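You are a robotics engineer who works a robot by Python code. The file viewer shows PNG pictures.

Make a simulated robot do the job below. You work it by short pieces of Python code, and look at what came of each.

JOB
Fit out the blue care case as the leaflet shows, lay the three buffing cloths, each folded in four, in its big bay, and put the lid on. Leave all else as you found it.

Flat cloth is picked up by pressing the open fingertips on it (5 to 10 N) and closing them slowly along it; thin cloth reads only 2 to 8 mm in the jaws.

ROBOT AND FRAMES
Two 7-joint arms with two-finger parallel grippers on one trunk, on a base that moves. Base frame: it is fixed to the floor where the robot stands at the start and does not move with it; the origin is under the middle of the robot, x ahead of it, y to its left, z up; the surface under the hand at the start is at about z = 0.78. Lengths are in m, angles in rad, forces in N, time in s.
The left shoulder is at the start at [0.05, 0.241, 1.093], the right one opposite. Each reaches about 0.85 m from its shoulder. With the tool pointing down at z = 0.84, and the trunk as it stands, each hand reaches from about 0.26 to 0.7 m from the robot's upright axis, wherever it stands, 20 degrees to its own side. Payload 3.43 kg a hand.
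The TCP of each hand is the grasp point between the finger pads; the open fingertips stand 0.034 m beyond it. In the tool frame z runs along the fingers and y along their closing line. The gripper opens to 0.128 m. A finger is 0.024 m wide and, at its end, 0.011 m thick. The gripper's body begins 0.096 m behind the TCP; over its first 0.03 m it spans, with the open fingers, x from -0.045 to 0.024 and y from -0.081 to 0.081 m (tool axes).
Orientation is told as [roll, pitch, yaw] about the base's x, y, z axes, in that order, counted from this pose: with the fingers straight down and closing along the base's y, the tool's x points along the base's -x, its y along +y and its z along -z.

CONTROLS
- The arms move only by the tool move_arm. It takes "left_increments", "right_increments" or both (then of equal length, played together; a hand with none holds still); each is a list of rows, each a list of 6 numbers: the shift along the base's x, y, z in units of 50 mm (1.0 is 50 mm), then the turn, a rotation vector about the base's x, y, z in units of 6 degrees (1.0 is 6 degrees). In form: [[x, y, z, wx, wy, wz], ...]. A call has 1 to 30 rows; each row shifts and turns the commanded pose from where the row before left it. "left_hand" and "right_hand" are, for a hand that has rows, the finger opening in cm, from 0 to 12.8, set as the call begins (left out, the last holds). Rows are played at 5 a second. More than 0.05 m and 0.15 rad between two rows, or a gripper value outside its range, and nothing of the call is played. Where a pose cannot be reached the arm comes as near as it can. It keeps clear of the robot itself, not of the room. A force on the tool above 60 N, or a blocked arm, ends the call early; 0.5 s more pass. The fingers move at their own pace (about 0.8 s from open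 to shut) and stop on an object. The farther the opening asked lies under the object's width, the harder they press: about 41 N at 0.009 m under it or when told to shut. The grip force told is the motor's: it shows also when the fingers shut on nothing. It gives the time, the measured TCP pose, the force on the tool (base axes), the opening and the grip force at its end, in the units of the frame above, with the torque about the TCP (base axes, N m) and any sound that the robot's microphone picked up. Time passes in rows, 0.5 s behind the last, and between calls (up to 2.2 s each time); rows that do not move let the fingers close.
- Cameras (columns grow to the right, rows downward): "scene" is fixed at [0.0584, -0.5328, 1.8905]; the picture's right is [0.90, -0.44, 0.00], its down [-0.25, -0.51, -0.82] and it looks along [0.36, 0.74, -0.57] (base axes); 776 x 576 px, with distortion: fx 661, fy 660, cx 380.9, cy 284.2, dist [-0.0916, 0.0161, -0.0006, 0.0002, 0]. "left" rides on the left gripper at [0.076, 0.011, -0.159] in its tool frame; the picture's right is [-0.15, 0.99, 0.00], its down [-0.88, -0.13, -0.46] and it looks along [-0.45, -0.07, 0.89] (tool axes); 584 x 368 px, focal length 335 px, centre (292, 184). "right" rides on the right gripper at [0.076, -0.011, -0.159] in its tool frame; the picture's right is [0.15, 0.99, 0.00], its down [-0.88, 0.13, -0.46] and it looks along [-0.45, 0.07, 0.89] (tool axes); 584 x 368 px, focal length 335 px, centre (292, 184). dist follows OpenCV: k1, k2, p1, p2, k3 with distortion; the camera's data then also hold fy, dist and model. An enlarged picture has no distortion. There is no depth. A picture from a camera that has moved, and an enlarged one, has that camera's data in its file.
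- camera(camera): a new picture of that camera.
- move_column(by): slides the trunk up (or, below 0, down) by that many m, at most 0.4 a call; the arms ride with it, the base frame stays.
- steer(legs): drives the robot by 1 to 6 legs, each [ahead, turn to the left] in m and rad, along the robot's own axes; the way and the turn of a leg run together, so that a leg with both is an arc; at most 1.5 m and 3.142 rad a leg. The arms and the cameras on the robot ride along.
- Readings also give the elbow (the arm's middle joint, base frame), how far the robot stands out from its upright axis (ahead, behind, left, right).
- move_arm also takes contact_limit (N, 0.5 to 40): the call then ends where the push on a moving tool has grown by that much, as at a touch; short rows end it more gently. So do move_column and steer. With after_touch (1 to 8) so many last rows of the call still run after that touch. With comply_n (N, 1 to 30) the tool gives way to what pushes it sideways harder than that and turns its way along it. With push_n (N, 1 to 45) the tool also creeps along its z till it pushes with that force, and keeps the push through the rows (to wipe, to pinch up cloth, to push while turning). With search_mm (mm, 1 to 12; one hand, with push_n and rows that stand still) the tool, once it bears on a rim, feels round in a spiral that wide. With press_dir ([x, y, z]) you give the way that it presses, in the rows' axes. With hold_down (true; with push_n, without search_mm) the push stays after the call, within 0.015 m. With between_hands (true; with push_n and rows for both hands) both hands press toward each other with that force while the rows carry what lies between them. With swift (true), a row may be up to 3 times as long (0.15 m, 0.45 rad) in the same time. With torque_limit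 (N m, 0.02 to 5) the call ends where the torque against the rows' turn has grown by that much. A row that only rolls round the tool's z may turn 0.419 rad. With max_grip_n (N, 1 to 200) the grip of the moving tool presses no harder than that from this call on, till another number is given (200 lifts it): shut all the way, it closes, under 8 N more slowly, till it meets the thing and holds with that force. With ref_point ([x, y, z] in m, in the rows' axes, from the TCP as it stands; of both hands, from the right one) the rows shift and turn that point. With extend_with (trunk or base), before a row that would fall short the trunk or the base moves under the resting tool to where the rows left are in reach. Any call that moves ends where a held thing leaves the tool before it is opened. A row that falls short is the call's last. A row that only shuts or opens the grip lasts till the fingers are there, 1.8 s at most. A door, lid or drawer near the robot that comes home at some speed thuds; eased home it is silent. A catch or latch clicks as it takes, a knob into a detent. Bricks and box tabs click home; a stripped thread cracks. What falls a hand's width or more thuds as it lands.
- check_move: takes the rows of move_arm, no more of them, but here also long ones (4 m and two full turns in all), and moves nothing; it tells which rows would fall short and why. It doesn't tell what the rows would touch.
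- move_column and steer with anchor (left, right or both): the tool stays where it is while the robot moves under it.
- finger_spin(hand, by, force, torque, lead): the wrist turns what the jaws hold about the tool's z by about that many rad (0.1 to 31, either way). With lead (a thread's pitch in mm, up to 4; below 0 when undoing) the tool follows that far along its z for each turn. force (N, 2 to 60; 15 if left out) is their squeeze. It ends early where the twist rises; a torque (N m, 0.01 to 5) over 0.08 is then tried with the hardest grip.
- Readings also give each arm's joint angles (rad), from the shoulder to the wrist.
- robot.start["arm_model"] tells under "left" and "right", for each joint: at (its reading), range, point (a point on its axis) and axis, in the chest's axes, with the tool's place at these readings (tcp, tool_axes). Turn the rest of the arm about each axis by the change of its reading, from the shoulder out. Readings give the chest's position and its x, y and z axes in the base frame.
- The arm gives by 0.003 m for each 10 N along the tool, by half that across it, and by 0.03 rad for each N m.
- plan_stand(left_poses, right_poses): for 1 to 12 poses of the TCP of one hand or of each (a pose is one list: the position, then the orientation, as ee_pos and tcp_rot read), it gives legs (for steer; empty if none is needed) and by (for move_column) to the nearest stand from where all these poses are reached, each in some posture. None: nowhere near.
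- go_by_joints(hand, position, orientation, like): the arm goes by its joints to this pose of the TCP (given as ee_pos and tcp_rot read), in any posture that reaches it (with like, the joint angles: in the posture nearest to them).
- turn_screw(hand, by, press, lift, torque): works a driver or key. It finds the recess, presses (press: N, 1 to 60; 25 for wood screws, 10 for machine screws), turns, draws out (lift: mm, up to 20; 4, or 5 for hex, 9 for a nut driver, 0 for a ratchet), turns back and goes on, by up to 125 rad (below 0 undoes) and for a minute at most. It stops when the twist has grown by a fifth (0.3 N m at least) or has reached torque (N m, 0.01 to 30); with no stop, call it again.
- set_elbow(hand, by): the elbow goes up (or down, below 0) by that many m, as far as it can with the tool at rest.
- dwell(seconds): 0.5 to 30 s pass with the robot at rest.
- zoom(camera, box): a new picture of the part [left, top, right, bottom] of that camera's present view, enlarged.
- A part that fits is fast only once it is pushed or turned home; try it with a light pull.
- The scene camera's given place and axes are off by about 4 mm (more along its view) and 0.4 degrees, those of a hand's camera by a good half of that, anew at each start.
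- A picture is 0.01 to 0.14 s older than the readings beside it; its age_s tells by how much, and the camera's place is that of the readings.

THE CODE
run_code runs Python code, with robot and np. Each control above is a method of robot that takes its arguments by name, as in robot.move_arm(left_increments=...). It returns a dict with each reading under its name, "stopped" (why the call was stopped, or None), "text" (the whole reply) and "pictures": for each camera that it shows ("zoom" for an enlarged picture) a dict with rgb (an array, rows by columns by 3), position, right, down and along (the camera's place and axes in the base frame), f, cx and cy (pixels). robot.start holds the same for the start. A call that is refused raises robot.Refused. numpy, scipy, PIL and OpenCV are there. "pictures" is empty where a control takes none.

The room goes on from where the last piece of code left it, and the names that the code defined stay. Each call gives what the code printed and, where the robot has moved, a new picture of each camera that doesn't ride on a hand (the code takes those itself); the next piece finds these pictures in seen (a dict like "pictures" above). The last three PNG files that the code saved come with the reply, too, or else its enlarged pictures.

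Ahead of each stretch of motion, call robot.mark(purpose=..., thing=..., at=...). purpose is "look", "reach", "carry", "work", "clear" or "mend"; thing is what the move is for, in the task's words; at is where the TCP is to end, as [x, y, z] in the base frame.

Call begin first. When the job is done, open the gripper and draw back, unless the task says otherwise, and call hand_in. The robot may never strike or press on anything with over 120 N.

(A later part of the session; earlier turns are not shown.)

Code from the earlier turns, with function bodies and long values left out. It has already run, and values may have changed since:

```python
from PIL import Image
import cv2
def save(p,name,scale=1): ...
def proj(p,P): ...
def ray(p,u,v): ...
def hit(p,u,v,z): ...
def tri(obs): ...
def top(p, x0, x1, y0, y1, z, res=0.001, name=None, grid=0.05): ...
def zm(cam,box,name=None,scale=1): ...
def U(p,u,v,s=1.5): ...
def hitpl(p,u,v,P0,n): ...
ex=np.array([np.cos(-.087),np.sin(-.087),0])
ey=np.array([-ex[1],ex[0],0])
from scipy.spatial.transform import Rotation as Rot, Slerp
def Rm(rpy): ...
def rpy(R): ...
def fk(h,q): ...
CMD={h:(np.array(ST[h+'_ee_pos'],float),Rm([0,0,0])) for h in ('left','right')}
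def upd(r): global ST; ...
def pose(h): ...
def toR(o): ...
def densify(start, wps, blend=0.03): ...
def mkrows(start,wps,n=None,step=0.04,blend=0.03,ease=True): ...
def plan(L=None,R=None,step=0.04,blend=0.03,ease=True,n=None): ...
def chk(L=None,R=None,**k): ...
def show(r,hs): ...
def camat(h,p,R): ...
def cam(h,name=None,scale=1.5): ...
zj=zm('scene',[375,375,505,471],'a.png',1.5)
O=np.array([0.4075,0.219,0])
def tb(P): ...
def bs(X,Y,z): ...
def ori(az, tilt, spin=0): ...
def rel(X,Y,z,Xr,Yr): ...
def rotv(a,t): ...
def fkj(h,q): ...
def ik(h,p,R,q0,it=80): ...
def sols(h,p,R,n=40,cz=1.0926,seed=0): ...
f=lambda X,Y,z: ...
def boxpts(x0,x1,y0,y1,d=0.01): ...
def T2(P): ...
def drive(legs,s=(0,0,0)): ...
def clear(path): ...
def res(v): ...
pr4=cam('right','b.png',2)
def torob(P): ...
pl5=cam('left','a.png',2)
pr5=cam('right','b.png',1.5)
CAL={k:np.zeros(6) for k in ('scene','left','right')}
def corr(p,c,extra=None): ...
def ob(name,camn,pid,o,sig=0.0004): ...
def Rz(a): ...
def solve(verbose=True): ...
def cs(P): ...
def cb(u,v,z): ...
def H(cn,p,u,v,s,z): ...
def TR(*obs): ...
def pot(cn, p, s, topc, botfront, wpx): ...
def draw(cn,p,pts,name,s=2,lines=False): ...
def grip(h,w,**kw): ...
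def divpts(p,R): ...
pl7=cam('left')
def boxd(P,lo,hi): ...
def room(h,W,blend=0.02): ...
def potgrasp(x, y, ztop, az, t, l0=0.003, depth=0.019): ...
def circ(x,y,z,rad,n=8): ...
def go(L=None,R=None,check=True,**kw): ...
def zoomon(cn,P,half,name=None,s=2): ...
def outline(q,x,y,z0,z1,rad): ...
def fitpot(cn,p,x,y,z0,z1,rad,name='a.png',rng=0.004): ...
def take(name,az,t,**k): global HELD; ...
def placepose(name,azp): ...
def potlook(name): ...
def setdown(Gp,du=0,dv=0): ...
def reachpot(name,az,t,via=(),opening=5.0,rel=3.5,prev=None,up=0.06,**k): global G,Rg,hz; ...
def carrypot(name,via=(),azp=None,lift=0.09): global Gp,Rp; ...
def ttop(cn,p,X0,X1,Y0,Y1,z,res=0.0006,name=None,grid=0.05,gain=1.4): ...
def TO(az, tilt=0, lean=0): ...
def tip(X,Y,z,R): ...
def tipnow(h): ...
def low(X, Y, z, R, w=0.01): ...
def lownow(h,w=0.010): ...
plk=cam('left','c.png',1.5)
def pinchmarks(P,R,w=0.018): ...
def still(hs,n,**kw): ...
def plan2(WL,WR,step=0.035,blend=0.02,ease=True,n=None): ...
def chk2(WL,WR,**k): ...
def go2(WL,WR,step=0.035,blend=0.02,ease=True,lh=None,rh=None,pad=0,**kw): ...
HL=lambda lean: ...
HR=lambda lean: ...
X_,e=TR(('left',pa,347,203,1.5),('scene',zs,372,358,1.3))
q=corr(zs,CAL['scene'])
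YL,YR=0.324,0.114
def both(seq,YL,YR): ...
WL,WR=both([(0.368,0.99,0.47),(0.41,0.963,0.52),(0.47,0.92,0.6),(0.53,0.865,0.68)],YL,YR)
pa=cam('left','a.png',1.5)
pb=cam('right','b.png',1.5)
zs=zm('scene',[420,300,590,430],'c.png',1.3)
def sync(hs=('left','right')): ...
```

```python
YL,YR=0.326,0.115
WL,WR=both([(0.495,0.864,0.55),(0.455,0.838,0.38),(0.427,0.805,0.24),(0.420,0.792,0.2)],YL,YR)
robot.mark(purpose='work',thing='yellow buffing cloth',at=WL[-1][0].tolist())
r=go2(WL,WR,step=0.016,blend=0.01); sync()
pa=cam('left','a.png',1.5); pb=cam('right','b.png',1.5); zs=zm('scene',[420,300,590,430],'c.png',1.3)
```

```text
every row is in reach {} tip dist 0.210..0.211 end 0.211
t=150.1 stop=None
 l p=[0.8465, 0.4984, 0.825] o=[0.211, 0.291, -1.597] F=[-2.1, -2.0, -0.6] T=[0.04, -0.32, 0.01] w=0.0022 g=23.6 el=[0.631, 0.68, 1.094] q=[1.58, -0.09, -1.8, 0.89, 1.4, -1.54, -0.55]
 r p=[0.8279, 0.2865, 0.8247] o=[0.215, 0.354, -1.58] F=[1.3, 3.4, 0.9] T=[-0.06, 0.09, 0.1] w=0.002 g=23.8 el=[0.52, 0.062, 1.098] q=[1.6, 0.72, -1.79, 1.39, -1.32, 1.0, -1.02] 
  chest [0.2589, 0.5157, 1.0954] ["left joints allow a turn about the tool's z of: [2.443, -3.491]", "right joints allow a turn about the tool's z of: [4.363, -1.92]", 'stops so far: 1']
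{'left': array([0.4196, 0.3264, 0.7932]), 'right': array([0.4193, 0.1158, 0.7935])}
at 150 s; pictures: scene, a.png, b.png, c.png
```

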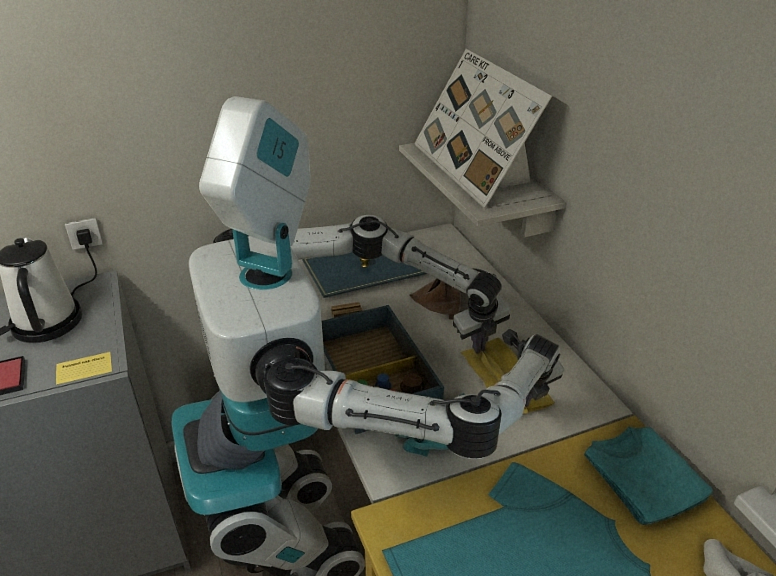

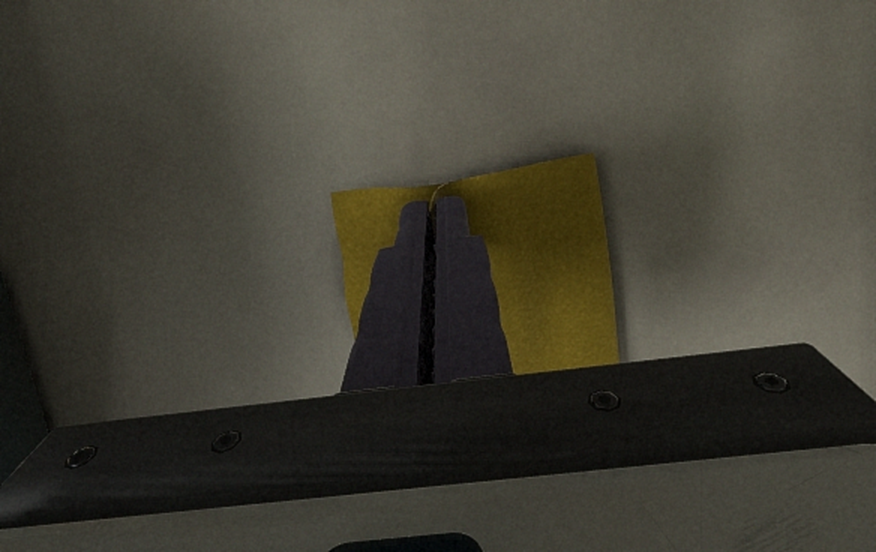

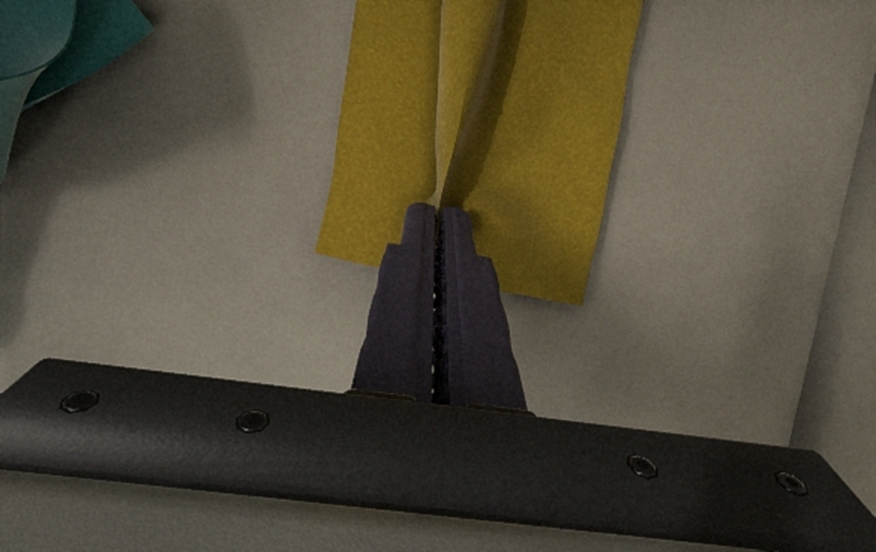

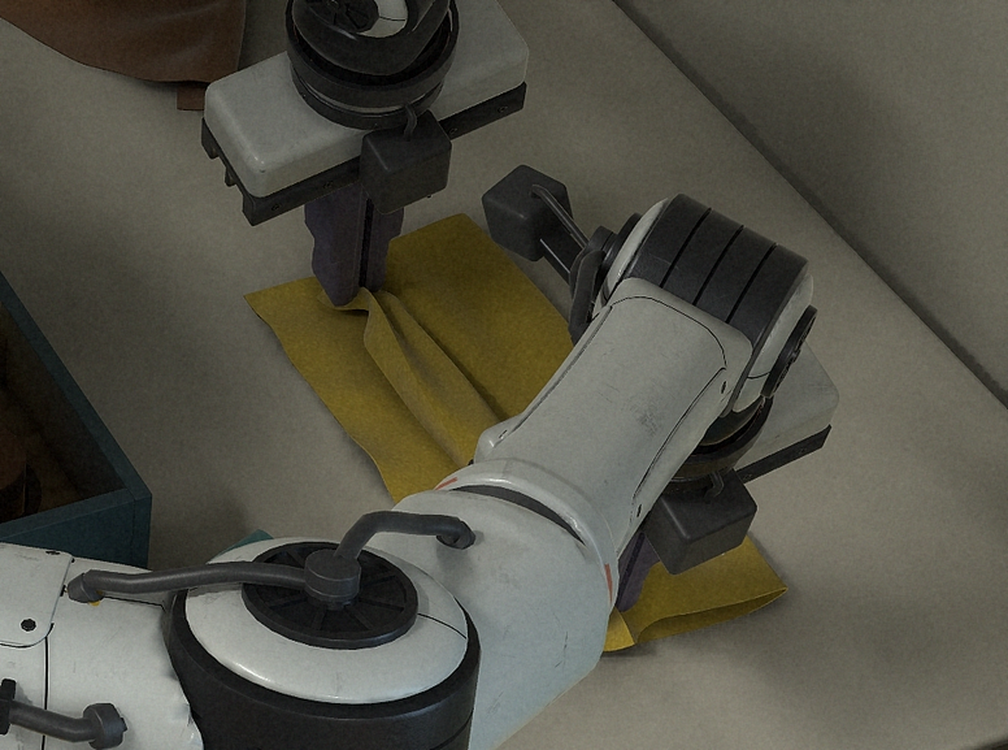

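```python
print('left',[tb(H('left',pa,*uv,1.5,0.783)).round(4).tolist() for uv in [(331,193),(595,153),(620,360),(445,183)]])
print('right',[tb(H('right',pb,*uv,1.5,0.783)).round(4).tolist() for uv in [(317,253),(583,304),(642,0),(355,0),(440,0),(520,0)]])
zm('scene',[455,325,525,385],'a.png',1.3); zm('right',[230,0,400,160],'b.png',1.5); zm('left',[240,95,340,165],'c.png',1.5);
```

```text
left [[0.3792, 0.3459, 0.783], [0.4971, 0.3475, 0.783], [0.5012, 0.2487, 0.783], [0.4276, 0.3435, 0.783]]
right [[0.3742, 0.1016, 0.783], [0.5005, 0.0928, 0.783], [0.5027, 0.2337, 0.783], [0.377, 0.2022, 0.783], [0.4105, 0.2106, 0.783], [0.4447, 0.2191, 0.783]]
at 150 s; pictures: a.png, b.png, c.png
```

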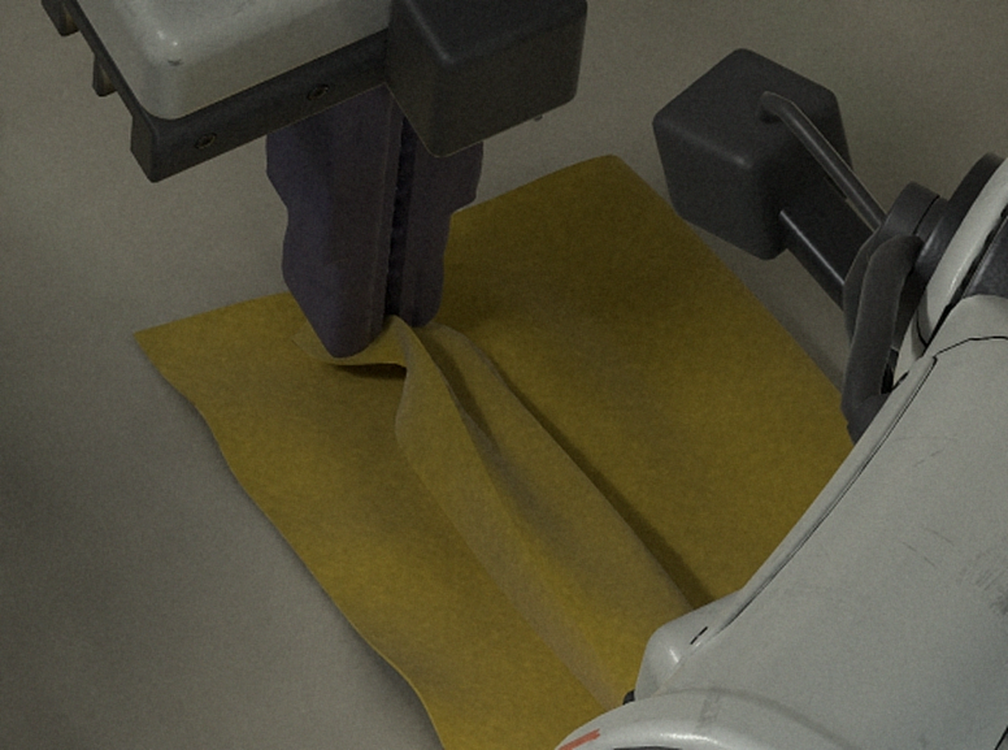

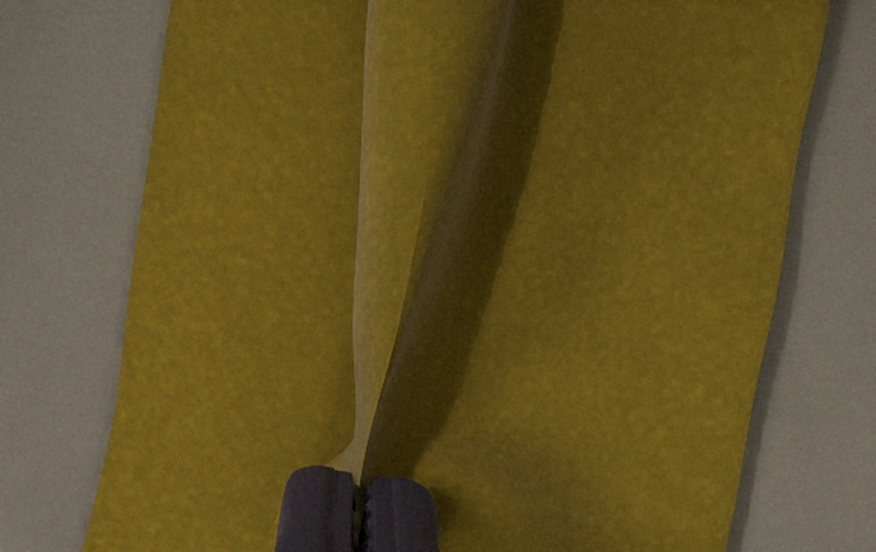

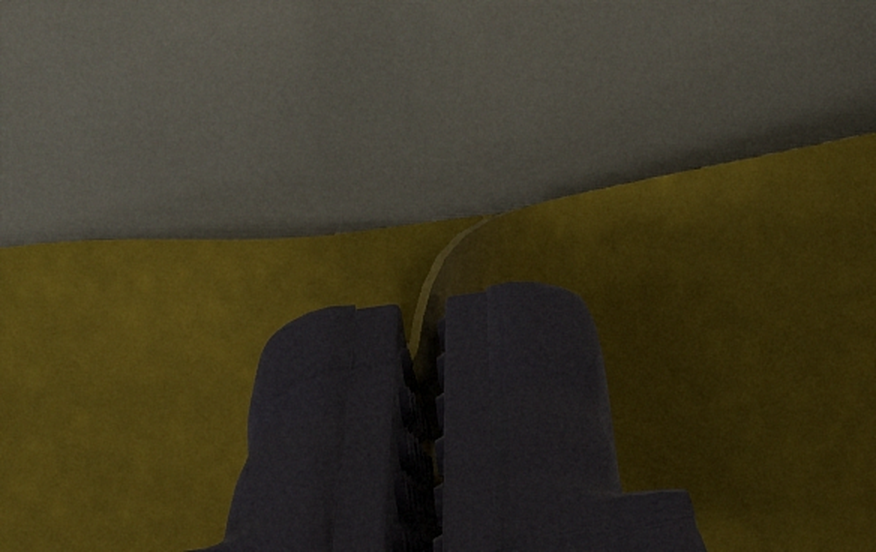

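```python
robot.mark(purpose='clear',thing='yellow buffing cloth',at=tip(0.41,YL,0.84,HL(0.25))[0].tolist())
WL,WR=both([(0.412,0.80,0.2),(0.408,0.835,0.22)],YL,YR)
r=still(['left','right'],1,left_hand=3.6,right_hand=3.6)
r=go2(WL,WR,step=0.02,blend=0.005); sync()
pa=cam('left','a.png',1.5); pb=cam('right','b.png',1.5); zs=zm('scene',[440,310,590,430],'c.png',1.3)
```

```text
t=151.2 stop=None
 l p=[0.8471, 0.4988, 0.8244] o=[0.211, 0.293, -1.597] F=[-1.2, 1.2, -1.1] T=[-0.09, -0.22, 0.05] w=0.0361 g=0.2 el=[0.63, 0.68, 1.094] q=[1.58, -0.09, -1.8, 0.89, 1.4, -1.54, -0.55]
 r p=[0.8278, 0.2853, 0.8237] o=[0.215, 0.354, -1.58] F=[1.5, 1.0, -0.6] T=[-0.19, 0.22, 0.08] w=0.0361 g=0.0 el=[0.519, 0.062, 1.097] q=[1.6, 0.72, -1.79, 1.39, -1.32, 1.0, -1.02] 
  chest [0.2591, 0.5156, 1.0953] ["left joints allow a turn about the tool's z of: [2.443, -3.491]", "right joints allow a turn about the tool's z of: [4.363, -1.92]", 'stops so far: 1']
{'left': array([0.4207, 0.3174, 0.7897]), 'right': array([0.42  , 0.1053, 0.7891])}
every row is in reach {} tip dist 0.210..0.211 end 0.211
t=152.4 stop=None
 l p=[0.8353, 0.4994, 0.8678] o=[0.23, 0.295, -1.586] F=[0.0, 2.4, -0.2] T=[-0.26, 0.04, -0.03] w=0.0361 g=0.0 el=[0.632, 0.692, 1.123] q=[1.68, -0.05, -1.79, 1.01, 1.44, -1.6, -0.49]
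 r p=[0.8164, 0.2856, 0.8653] o=[0.234, 0.346, -1.574] F=[-0.2, 1.2, -3.5] T=[-0.05, -0.24, 0.04] w=0.0361 g=0.0 el=[0.508, 0.051, 1.116] q=[1.68, 0.77, -1.77, 1.48, -1.33, 1.06, -0.96] 
  chest [0.2591, 0.5155, 1.0944] ["left joints allow a turn about the tool's z of: [2.443, -3.491]", "right joints allow a turn about the tool's z of: [4.189, -1.92]", 'stops so far: 1']
{'left': array([0.4089, 0.3267, 0.8361]), 'right': array([0.4085, 0.1137, 0.8342])}
at 152 s; pictures: scene, a.png, b.png, c.png
```

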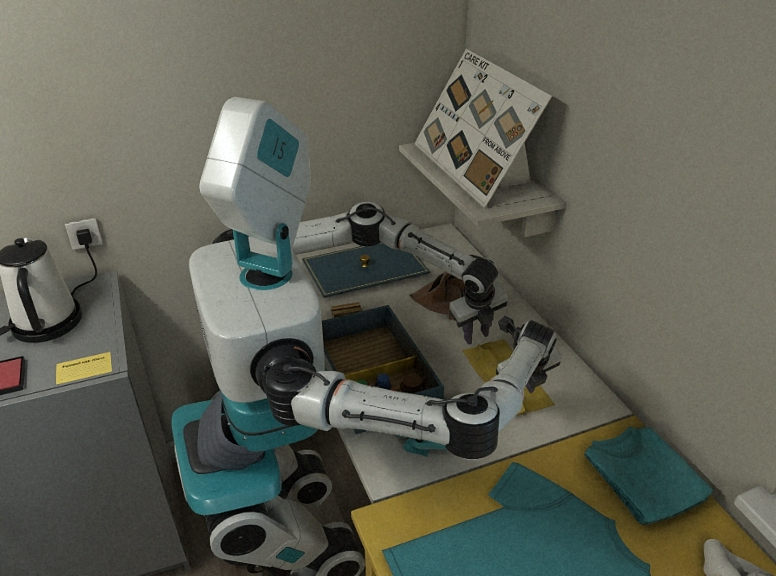

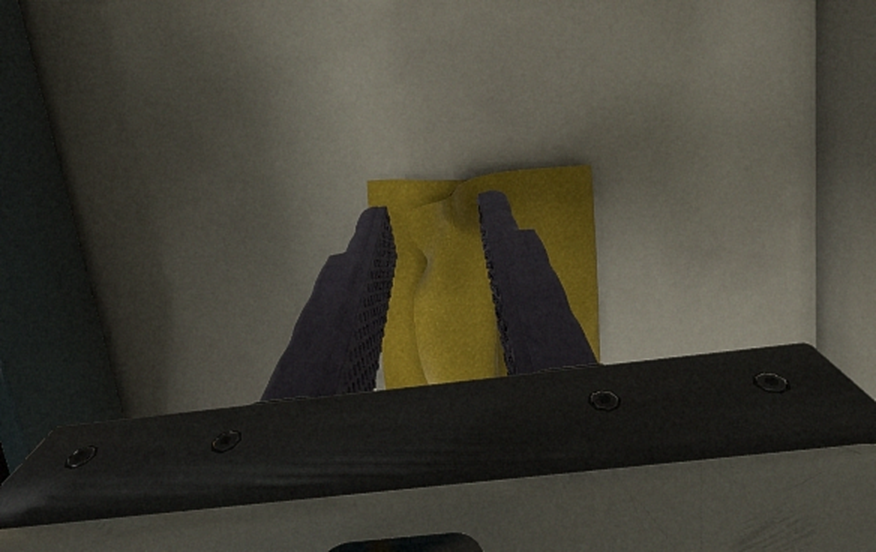

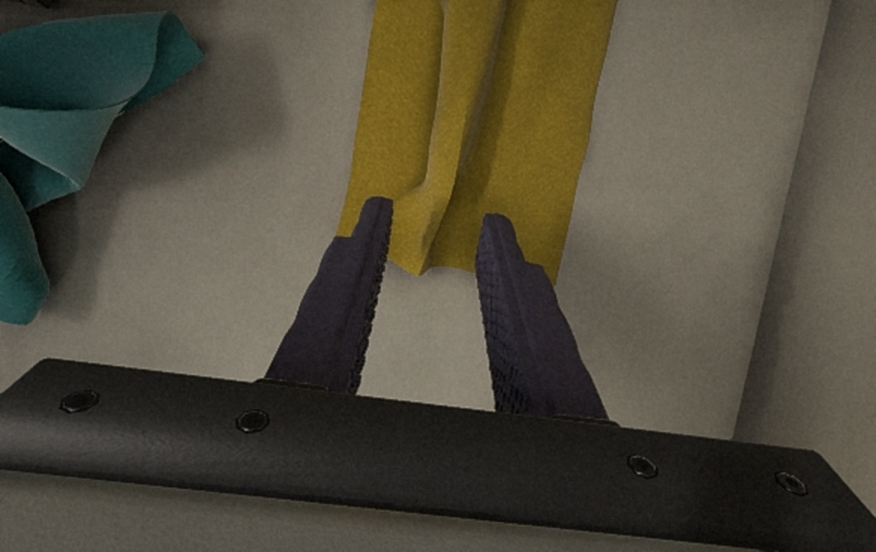

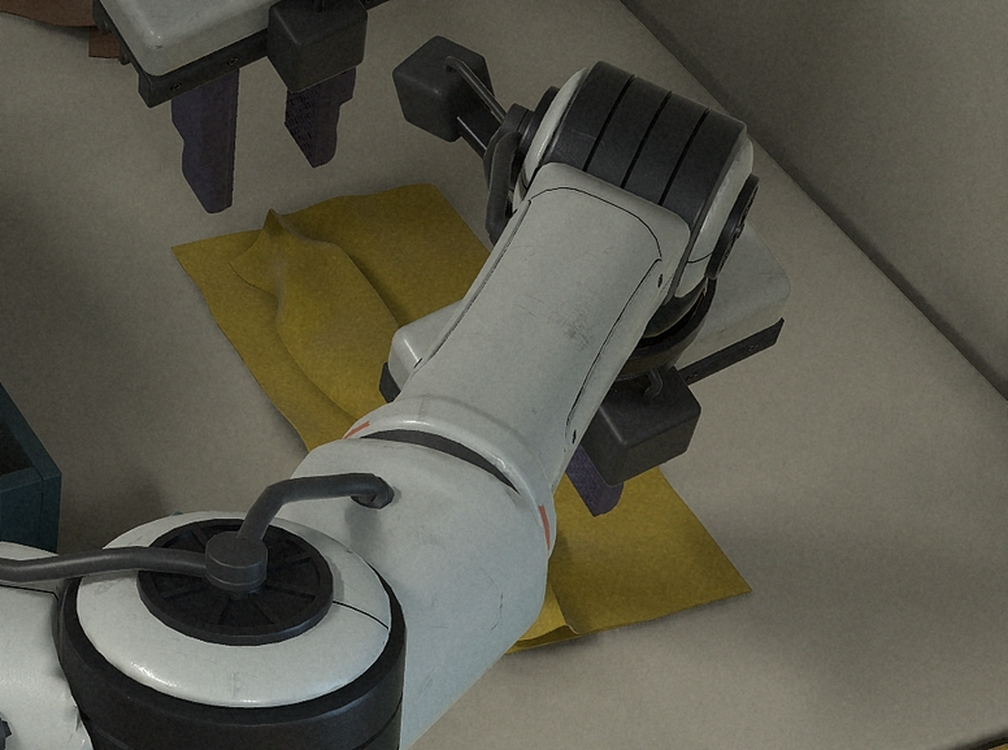

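```python
def multi(views,X0,X1,Y0,Y1,z,res=0.0005,grid=0.02,name='d.png',gain=1.6):
    ims=[]
    for cn,p in views:
        ttop(cn,p,X0,X1,Y0,Y1,z,res,'/tmp/_t.png',grid,gain); ims.append(np.array(Image.open('/tmp/_t.png')))
    Image.fromarray(np.vstack(ims) if ims[0].shape[1]>ims[0].shape[0]*1.2 else np.hstack(ims)).save(name)
za_=zm('left',[200,90,430,270]); zb_=zm('right',[190,0,450,200])
multi([('left',za_),('right',zb_),('scene',zs)],0.36,0.52,0.07,0.37,0.783,0.0004,gain=2.0)
```

```text
at 152 s; pictures: _t.png, d.png
```

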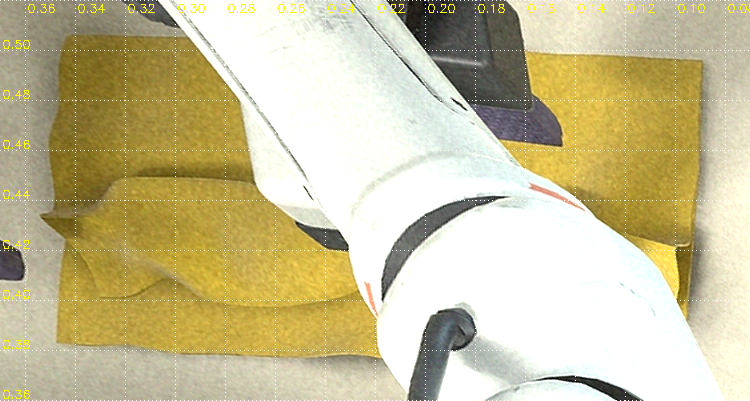

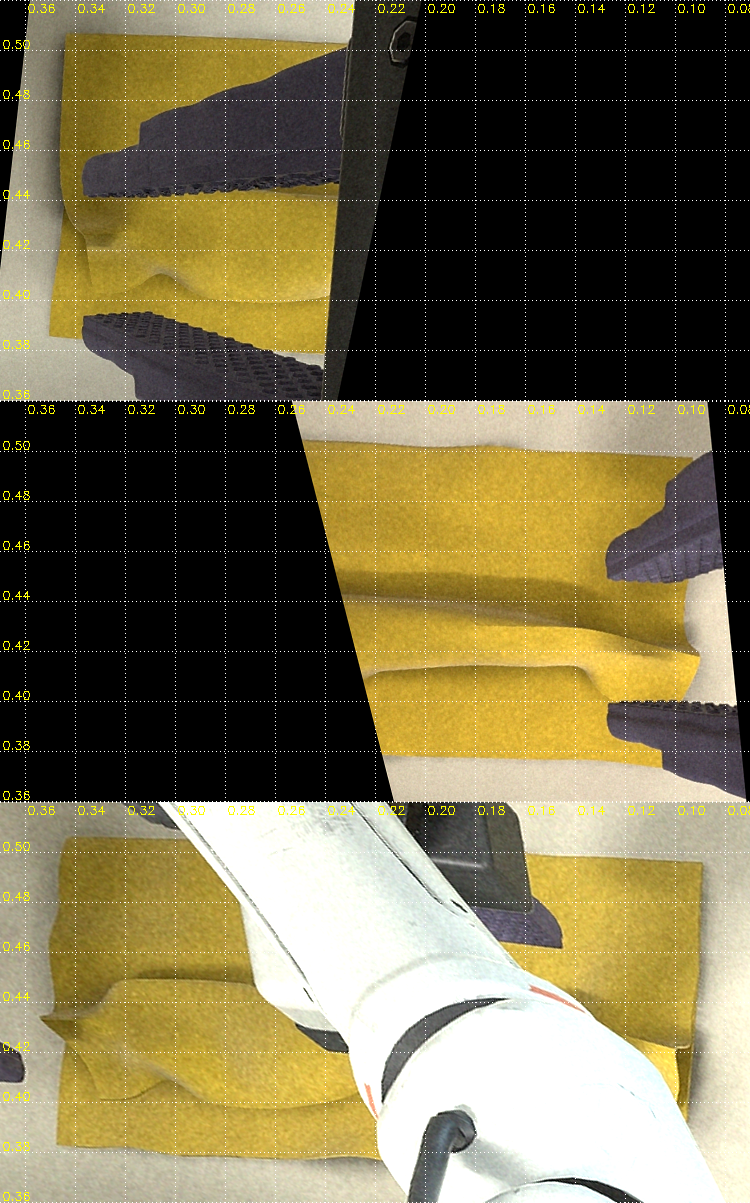

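```python
RF=TO(-np.pi/2,0,0)
WL=[tip(0.4345,0.323,0.812,RF),tip(0.4345,0.323,0.785,RF)]; WR=[tip(0.4285,0.116,0.812,RF),tip(0.4285,0.116,0.785,RF)]
robot.mark(purpose='mend',thing='yellow buffing cloth',at=WL[-1][0].tolist())
r=go2(WL,WR,step=0.025,blend=0.008,lh=4.1,rh=4.1); sync()
r=still(['left','right'],3,push_n=6,press_dir=[0,0,-1])
pa=cam('left','a.png',1.5); pb=cam('right','b.png',1.5)
```

```text
every row is in reach {'lshelf': 0.019} tip dist 0.207..0.212 end 0.207
t=154.4 stop=None
 l p=[0.8681, 0.5034, 0.8183] o=[-0.002, 0.002, -1.655] F=[-0.5, 0.9, -0.2] T=[-0.04, 0.01, 0.24] w=0.0412 g=0.1 el=[0.631, 0.687, 1.076] q=[1.52, -0.07, -1.63, 0.58, 1.58, -1.5, -0.93]
 r p=[0.8445, 0.2964, 0.8175] o=[-0.004, -0.002, -1.66] F=[-0.2, 0.0, 0.3] T=[-0.04, 0.0, 0.16] w=0.0409 g=0.0 el=[0.581, 0.165, 1.111] q=[1.65, 0.33, -1.9, 0.97, -1.33, 1.37, -0.96] 
  chest [0.2592, 0.5156, 1.0946] ["left joints allow a turn about the tool's z of: [2.094, -3.84]", "right joints allow a turn about the tool's z of: [4.014, -1.92]", 'stops so far: 1']
{'left': array([0.4341, 0.3234, 0.7843]), 'right': array([0.4285, 0.115 , 0.7835])}
t=155.3 stop=None
 l p=[0.8681, 0.5036, 0.8157] o=[0.002, 0.004, -1.655] F=[-1.0, 1.8, 8.0] T=[-0.01, 0.13, 0.23] w=0.0412 g=0.1 el=[0.631, 0.686, 1.075] q=[1.51, -0.07, -1.63, 0.57, 1.58, -1.49, -0.93]
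 r p=[0.8443, 0.2965, 0.8162] o=[0.0, 0.0, -1.66] F=[-0.7, -0.9, 4.5] T=[0.08, -0.15, 0.2] w=0.0409 g=0.0 el=[0.581, 0.165, 1.11] q=[1.64, 0.33, -1.9, 0.97, -1.34, 1.36, -0.96] 
  chest [0.258, 0.5157, 1.0948] ["left joints allow a turn about the tool's z of: [2.094, -3.84]", "right joints allow a turn about the tool's z of: [4.014, -1.92]", 'stops so far: 1']
{'left': array([0.4342, 0.3234, 0.7817]), 'right': array([0.4284, 0.1152, 0.7822])}
at 155 s; pictures: scene, a.png, b.png
```

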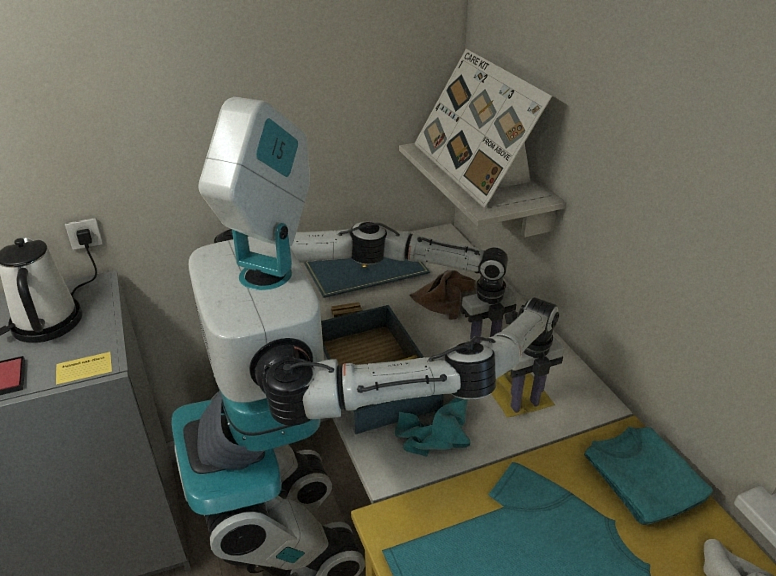

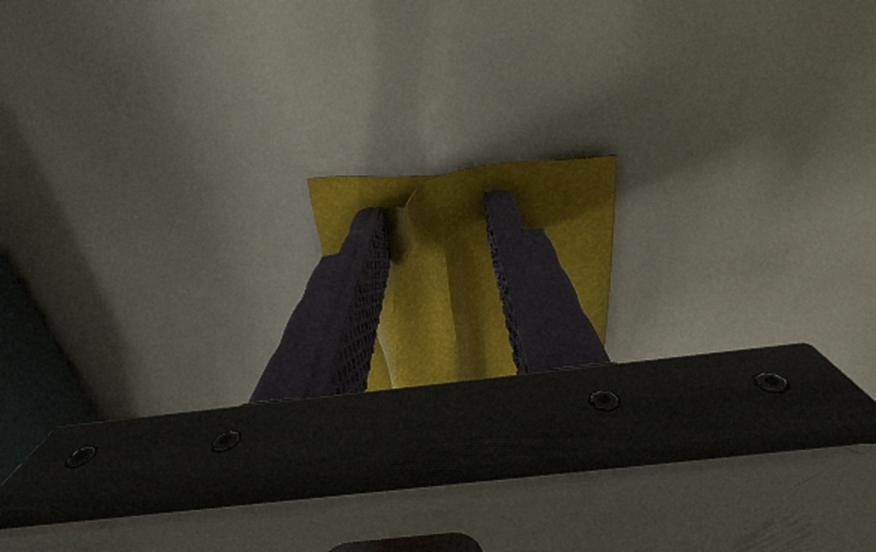

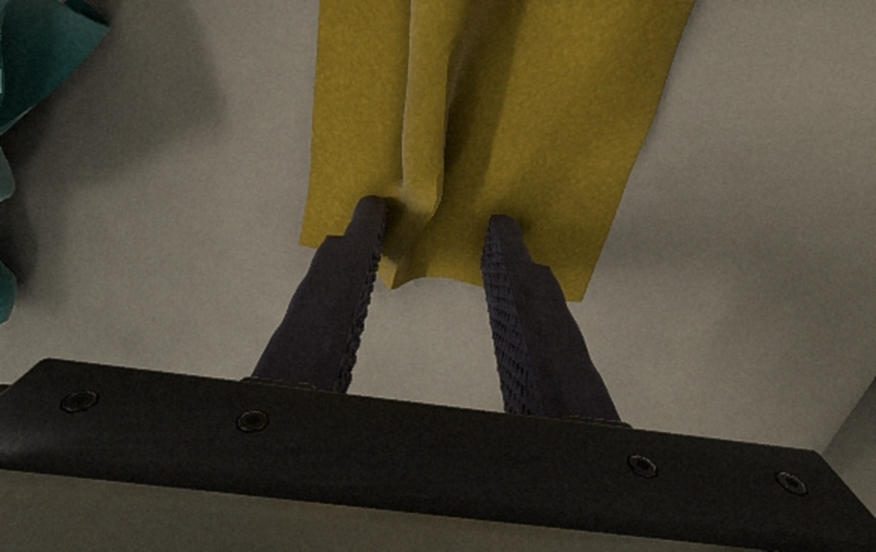

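```python
d=-ex*0.0055/0.05
rows=[[float(d[0]),float(d[1]),0,0,0,0]]*2
r=robot.move_arm(left_increments=rows,right_increments=rows,left_hand=6.3,right_hand=6.3); upd(r); show(r,['left','right']); 
for h in ('left','right'): CMD[h]=(pose(h)[0],CMD[h][1])
pa=cam('left','a.png',1.5); pb=cam('right','b.png',1.5)
```

```text
t=156.2 stop=None
 l p=[0.8578, 0.504, 0.8158] o=[0.005, 0.002, -1.655] F=[3.5, 0.9, 8.1] T=[-0.1, 0.44, 0.08] w=0.0627 g=0.0 el=[0.635, 0.704, 1.075] q=[1.51, -0.01, -1.62, 0.71, 1.57, -1.49, -0.86]
 r p=[0.834, 0.2972, 0.8161] o=[0.003, 0.0, -1.66] F=[3.0, 0.4, 3.2] T=[0.0, 0.32, 0.02] w=0.0627 g=0.0 el=[0.577, 0.154, 1.113] q=[1.66, 0.37, -1.91, 1.06, -1.35, 1.35, -0.91] 
  chest [0.2583, 0.5157, 1.0946] ["left joints allow a turn about the tool's z of: [2.094, -3.84]", "right joints allow a turn about the tool's z of: [4.014, -2.094]", 'stops so far: 1']
at 156 s; pictures: scene, a.png, b.png
```

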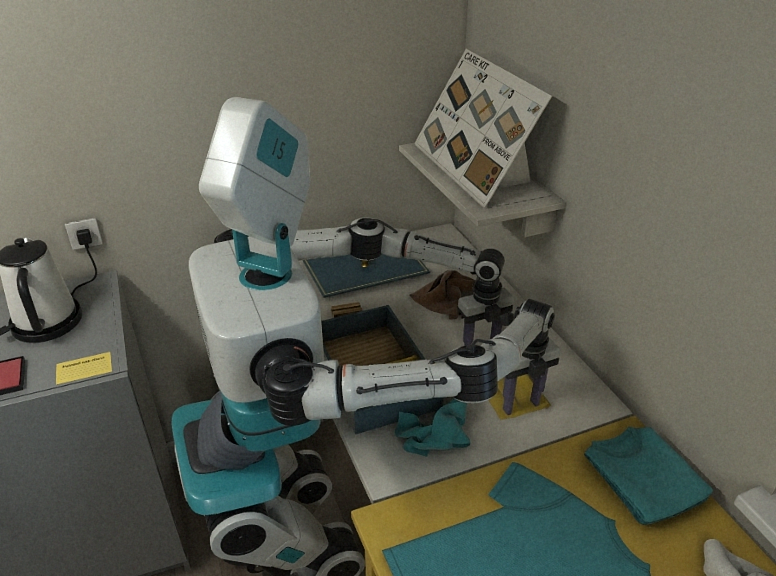

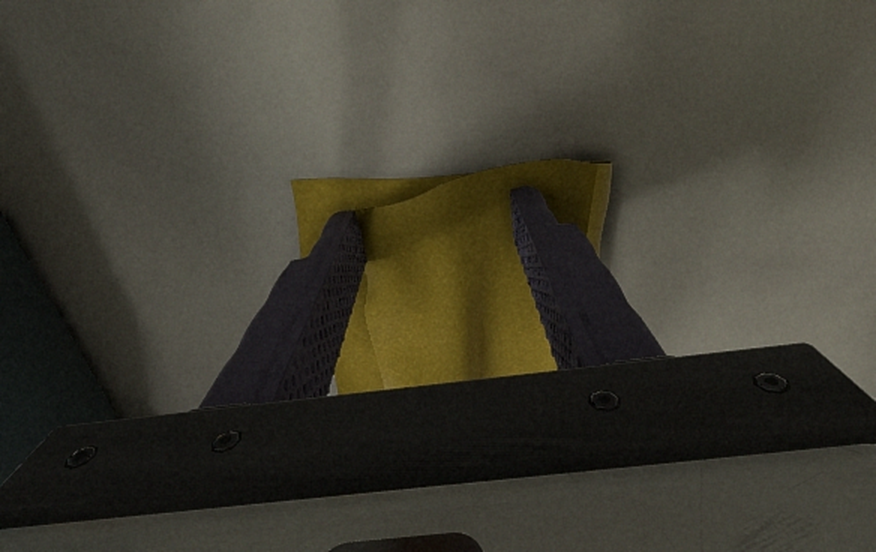

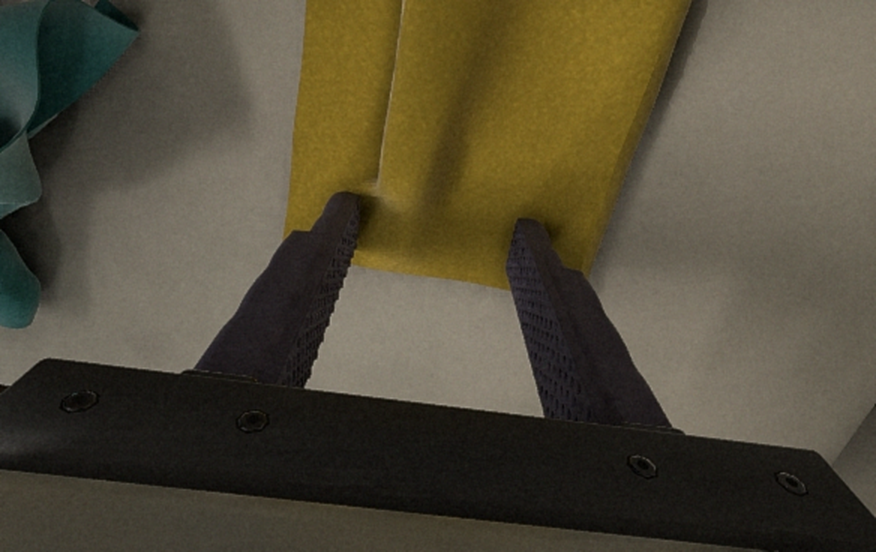

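```python
def ttop(cn,p,X0,X1,Y0,Y1,z,res=0.0006,name=None,grid=0.05,gain=1.4):
    q=corr(p,CAL[cn]); xs_=np.arange(X1,X0,-res); ys=np.arange(Y1,Y0,-res); X,Y=np.meshgrid(xs_,ys,indexing='ij')
    P=O+X.reshape(-1,1)*ex+Y.reshape(-1,1)*ey+[0,0,z]; uv=proj(q,P).astype(np.float32); uv[(P-q['position'])@q['along']<0]=-9
    o=np.clip(cv2.remap(p['rgb'],uv[:,0].reshape(X.shape),uv[:,1].reshape(X.shape),cv2.INTER_CUBIC)*gain,0,255).astype(np.uint8)
    for gx in np.arange(np.ceil(X0/grid)*grid,X1,grid):
        r=int(round((X1-gx)/res)); o[max(r,0):r+1,::6]=(255,255,255); cv2.putText(o,'%.2f'%gx,(2,r-2),0,0.4,(255,0,255),1)
    for gy in np.arange(np.ceil(Y0/grid)*grid,Y1,grid):
        c=int(round((Y1-gy)/res)); o[::6,max(c,0):c+1]=(255,255,255); cv2.putText(o,'%.2f'%gy,(c+2,12),0,0.4,(255,0,255),1)
    if name: Image.fromarray(o).save(name)
    return o
def multi(views,X0,X1,Y0,Y1,z,res=0.0005,grid=0.02,name='d.png',gain=1.6):
    ims=[ttop(cn,p,X0,X1,Y0,Y1,z,res,None,grid,gain) for cn,p in views]
    Image.fromarray(np.vstack(ims) if ims[0].shape[1]>ims[0].shape[0]*1.2 else np.hstack(ims)).save(name)
za_=zm('left',[180,90,430,270],'a.png',1.5); zb_=zm('right',[170,0,470,200],'b.png',1.5); zs=zm('scene',[440,310,590,430])
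multi([('left',za_),('right',zb_),('scene',zs)],0.35,0.52,0.07,0.37,0.783,0.0004,gain=2.0)
```

```text
at 156 s; pictures: a.png, b.png, d.png
```

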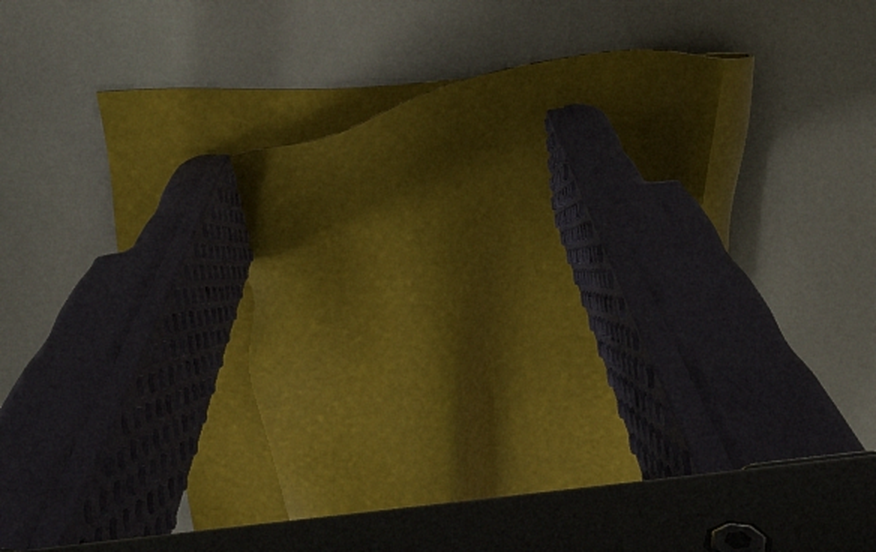

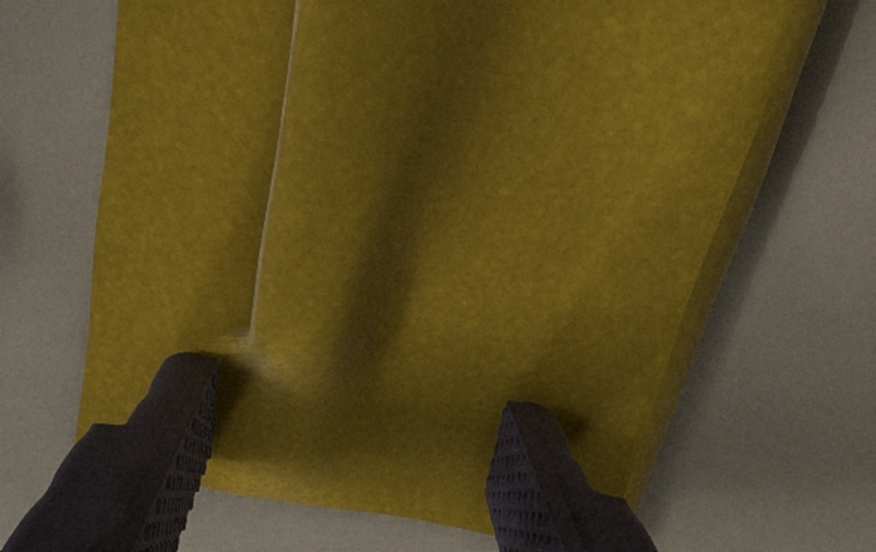

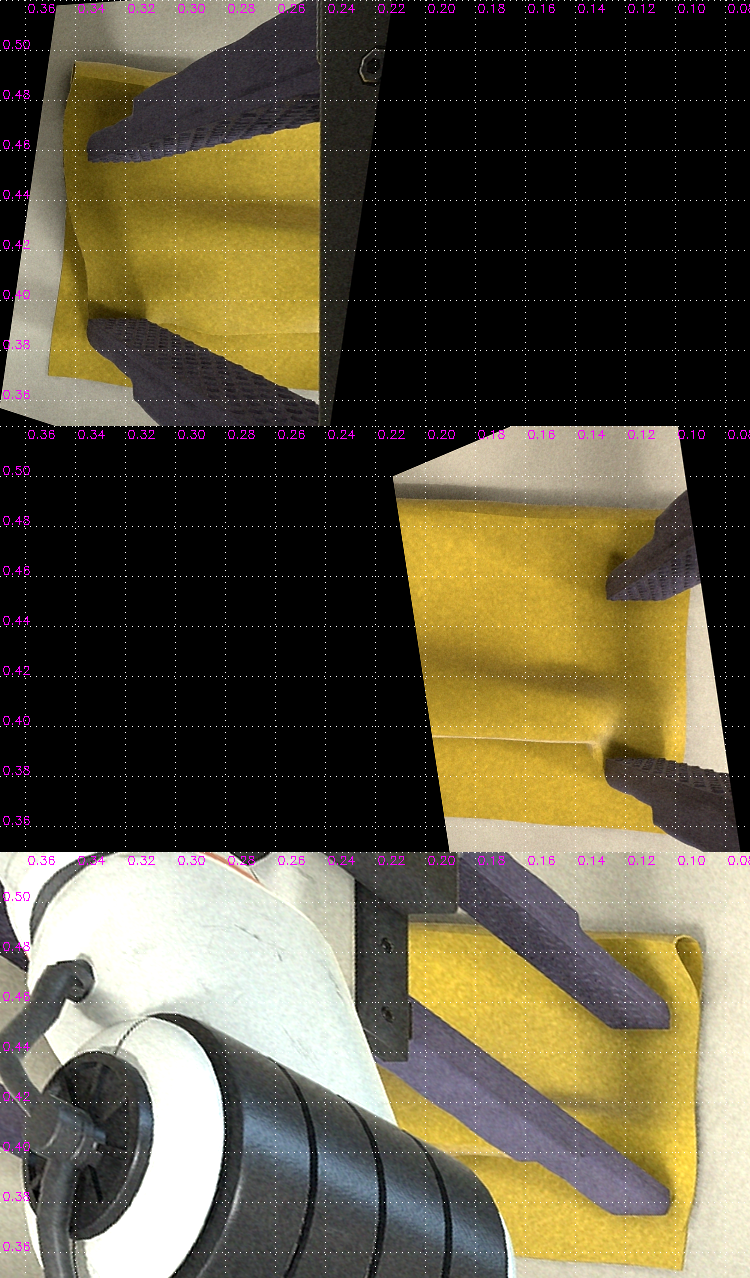

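```python
WL=[tip(0.42,0.323,0.81,TO(-np.pi/2,0,0.05)),tip(0.40,0.323,0.84,TO(-np.pi/2,-0.1,0.2))]; WR=[tip(0.415,0.116,0.81,TO(-np.pi/2,0,0.05)),tip(0.395,0.11,0.84,TO(-np.pi/2,-0.15,0.2))]
r=go2(WL,WR,step=0.025,blend=0.008); sync()
za_=zm('left',[150,60,450,270],'a.png',1.5); zb_=zm('right',[150,0,480,220],'b.png',1.5); zs=zm('scene',[440,310,590,430])
multi([('left',za_),('right',zb_),('scene',zs)],0.35,0.52,0.07,0.37,0.783,0.0004,gain=2.0)
```

```text
every row is in reach {'lshelf': 0.02} tip dist 0.208..0.213 end 0.213
t=157.8 stop=None
 l p=[0.826, 0.5036, 0.8681] o=[0.206, 0.099, -1.637] F=[-0.2, 3.0, 0.2] T=[-0.24, 0.12, -0.04] w=0.063 g=0.2 el=[0.638, 0.751, 1.117] q=[1.65, 0.14, -1.68, 1.23, 1.45, -1.49, -0.47]
 r p=[0.8036, 0.2903, 0.87] o=[0.202, 0.147, -1.628] F=[0.6, 1.1, -1.6] T=[-0.22, 0.01, 0.05] w=0.063 g=0.0 el=[0.523, 0.072, 1.143] q=[1.78, 0.68, -1.87, 1.54, -1.45, 1.17, -0.74] 
  chest [0.2592, 0.5156, 1.0954] ["left joints allow a turn about the tool's z of: [2.443, -3.491]", "right joints allow a turn about the tool's z of: [3.84, -2.269]", 'stops so far: 1']
{'left': array([0.3991, 0.3233, 0.835 ]), 'right': array([0.3951, 0.1105, 0.8371])}
at 158 s; pictures: scene, a.png, b.png, d.png
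```

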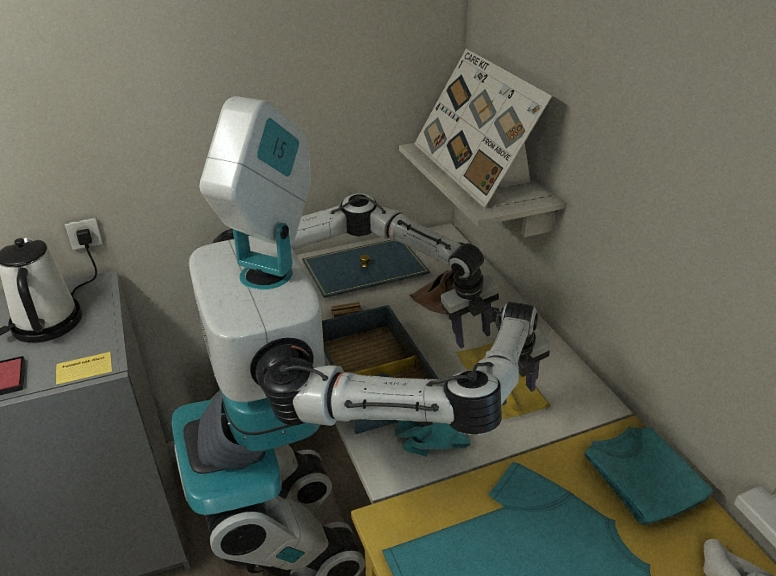

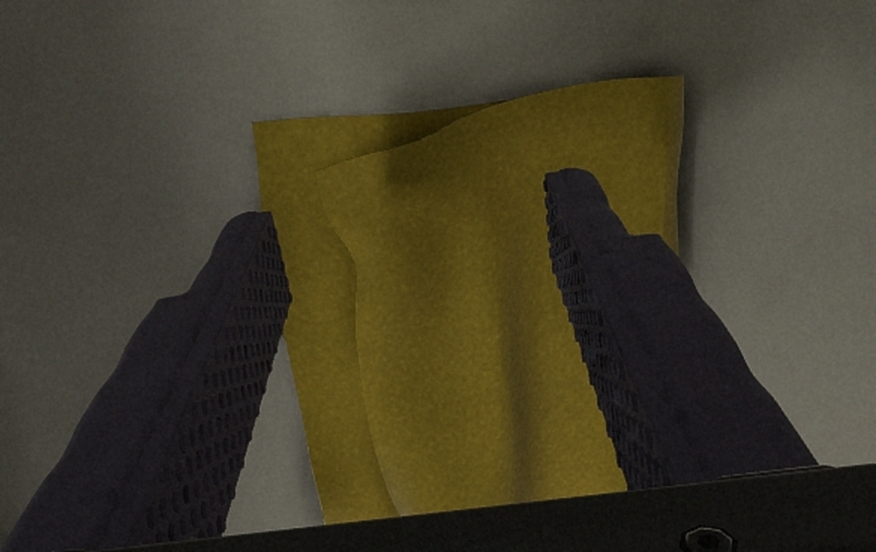

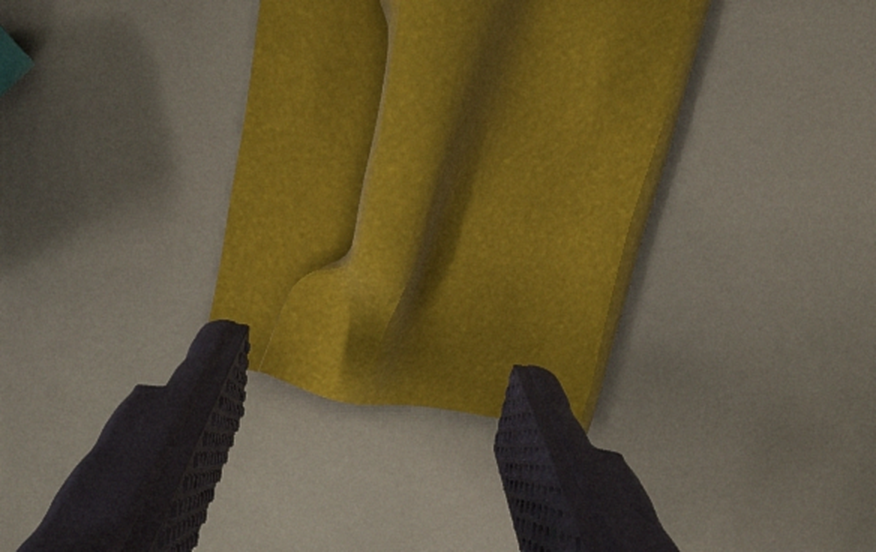

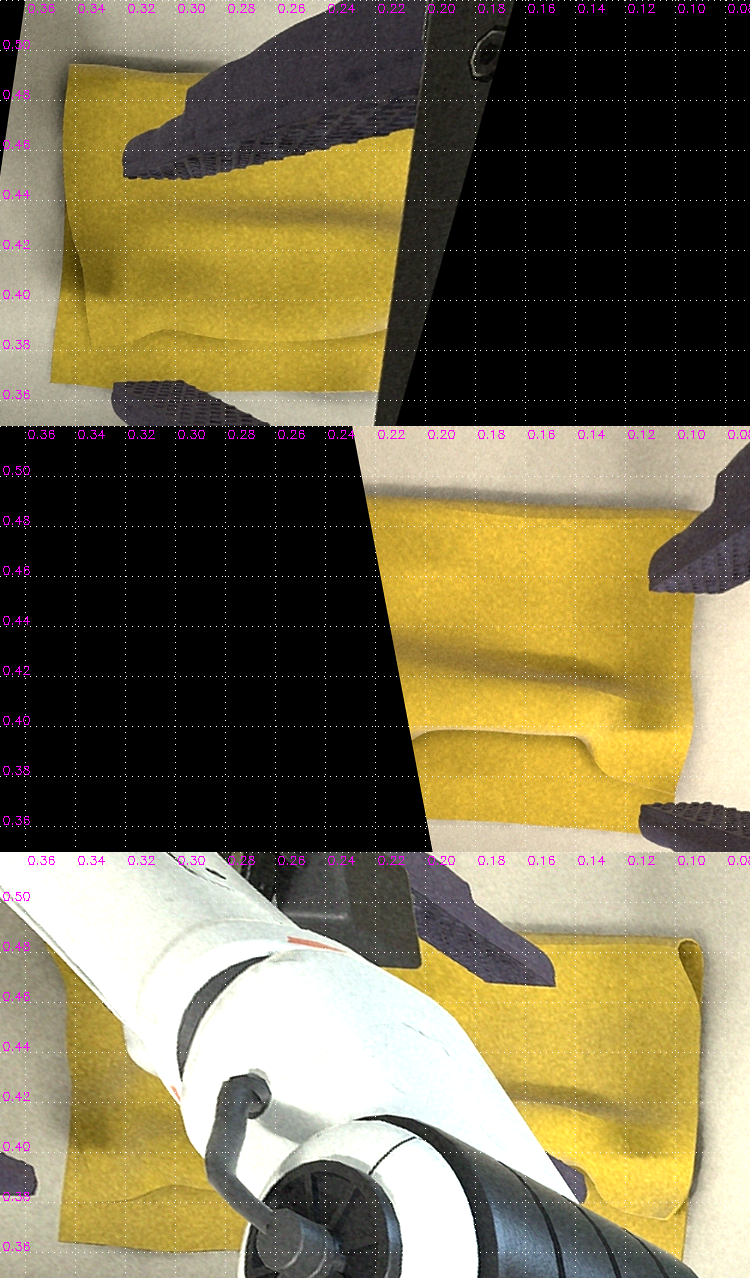

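```python
multi([('right',pr4),('right',pr5),('left',pl7)],0.08,0.33,0.02,0.23,0.79,0.0004,gain=2.0,name='d.png')
multi([('left',plk),('left',pl5),('scene',zj)],0.08,0.33,0.02,0.23,0.79,0.0004,gain=2.0,name='e.png')
```

```text
at 158 s; pictures: d.png, e.png
```

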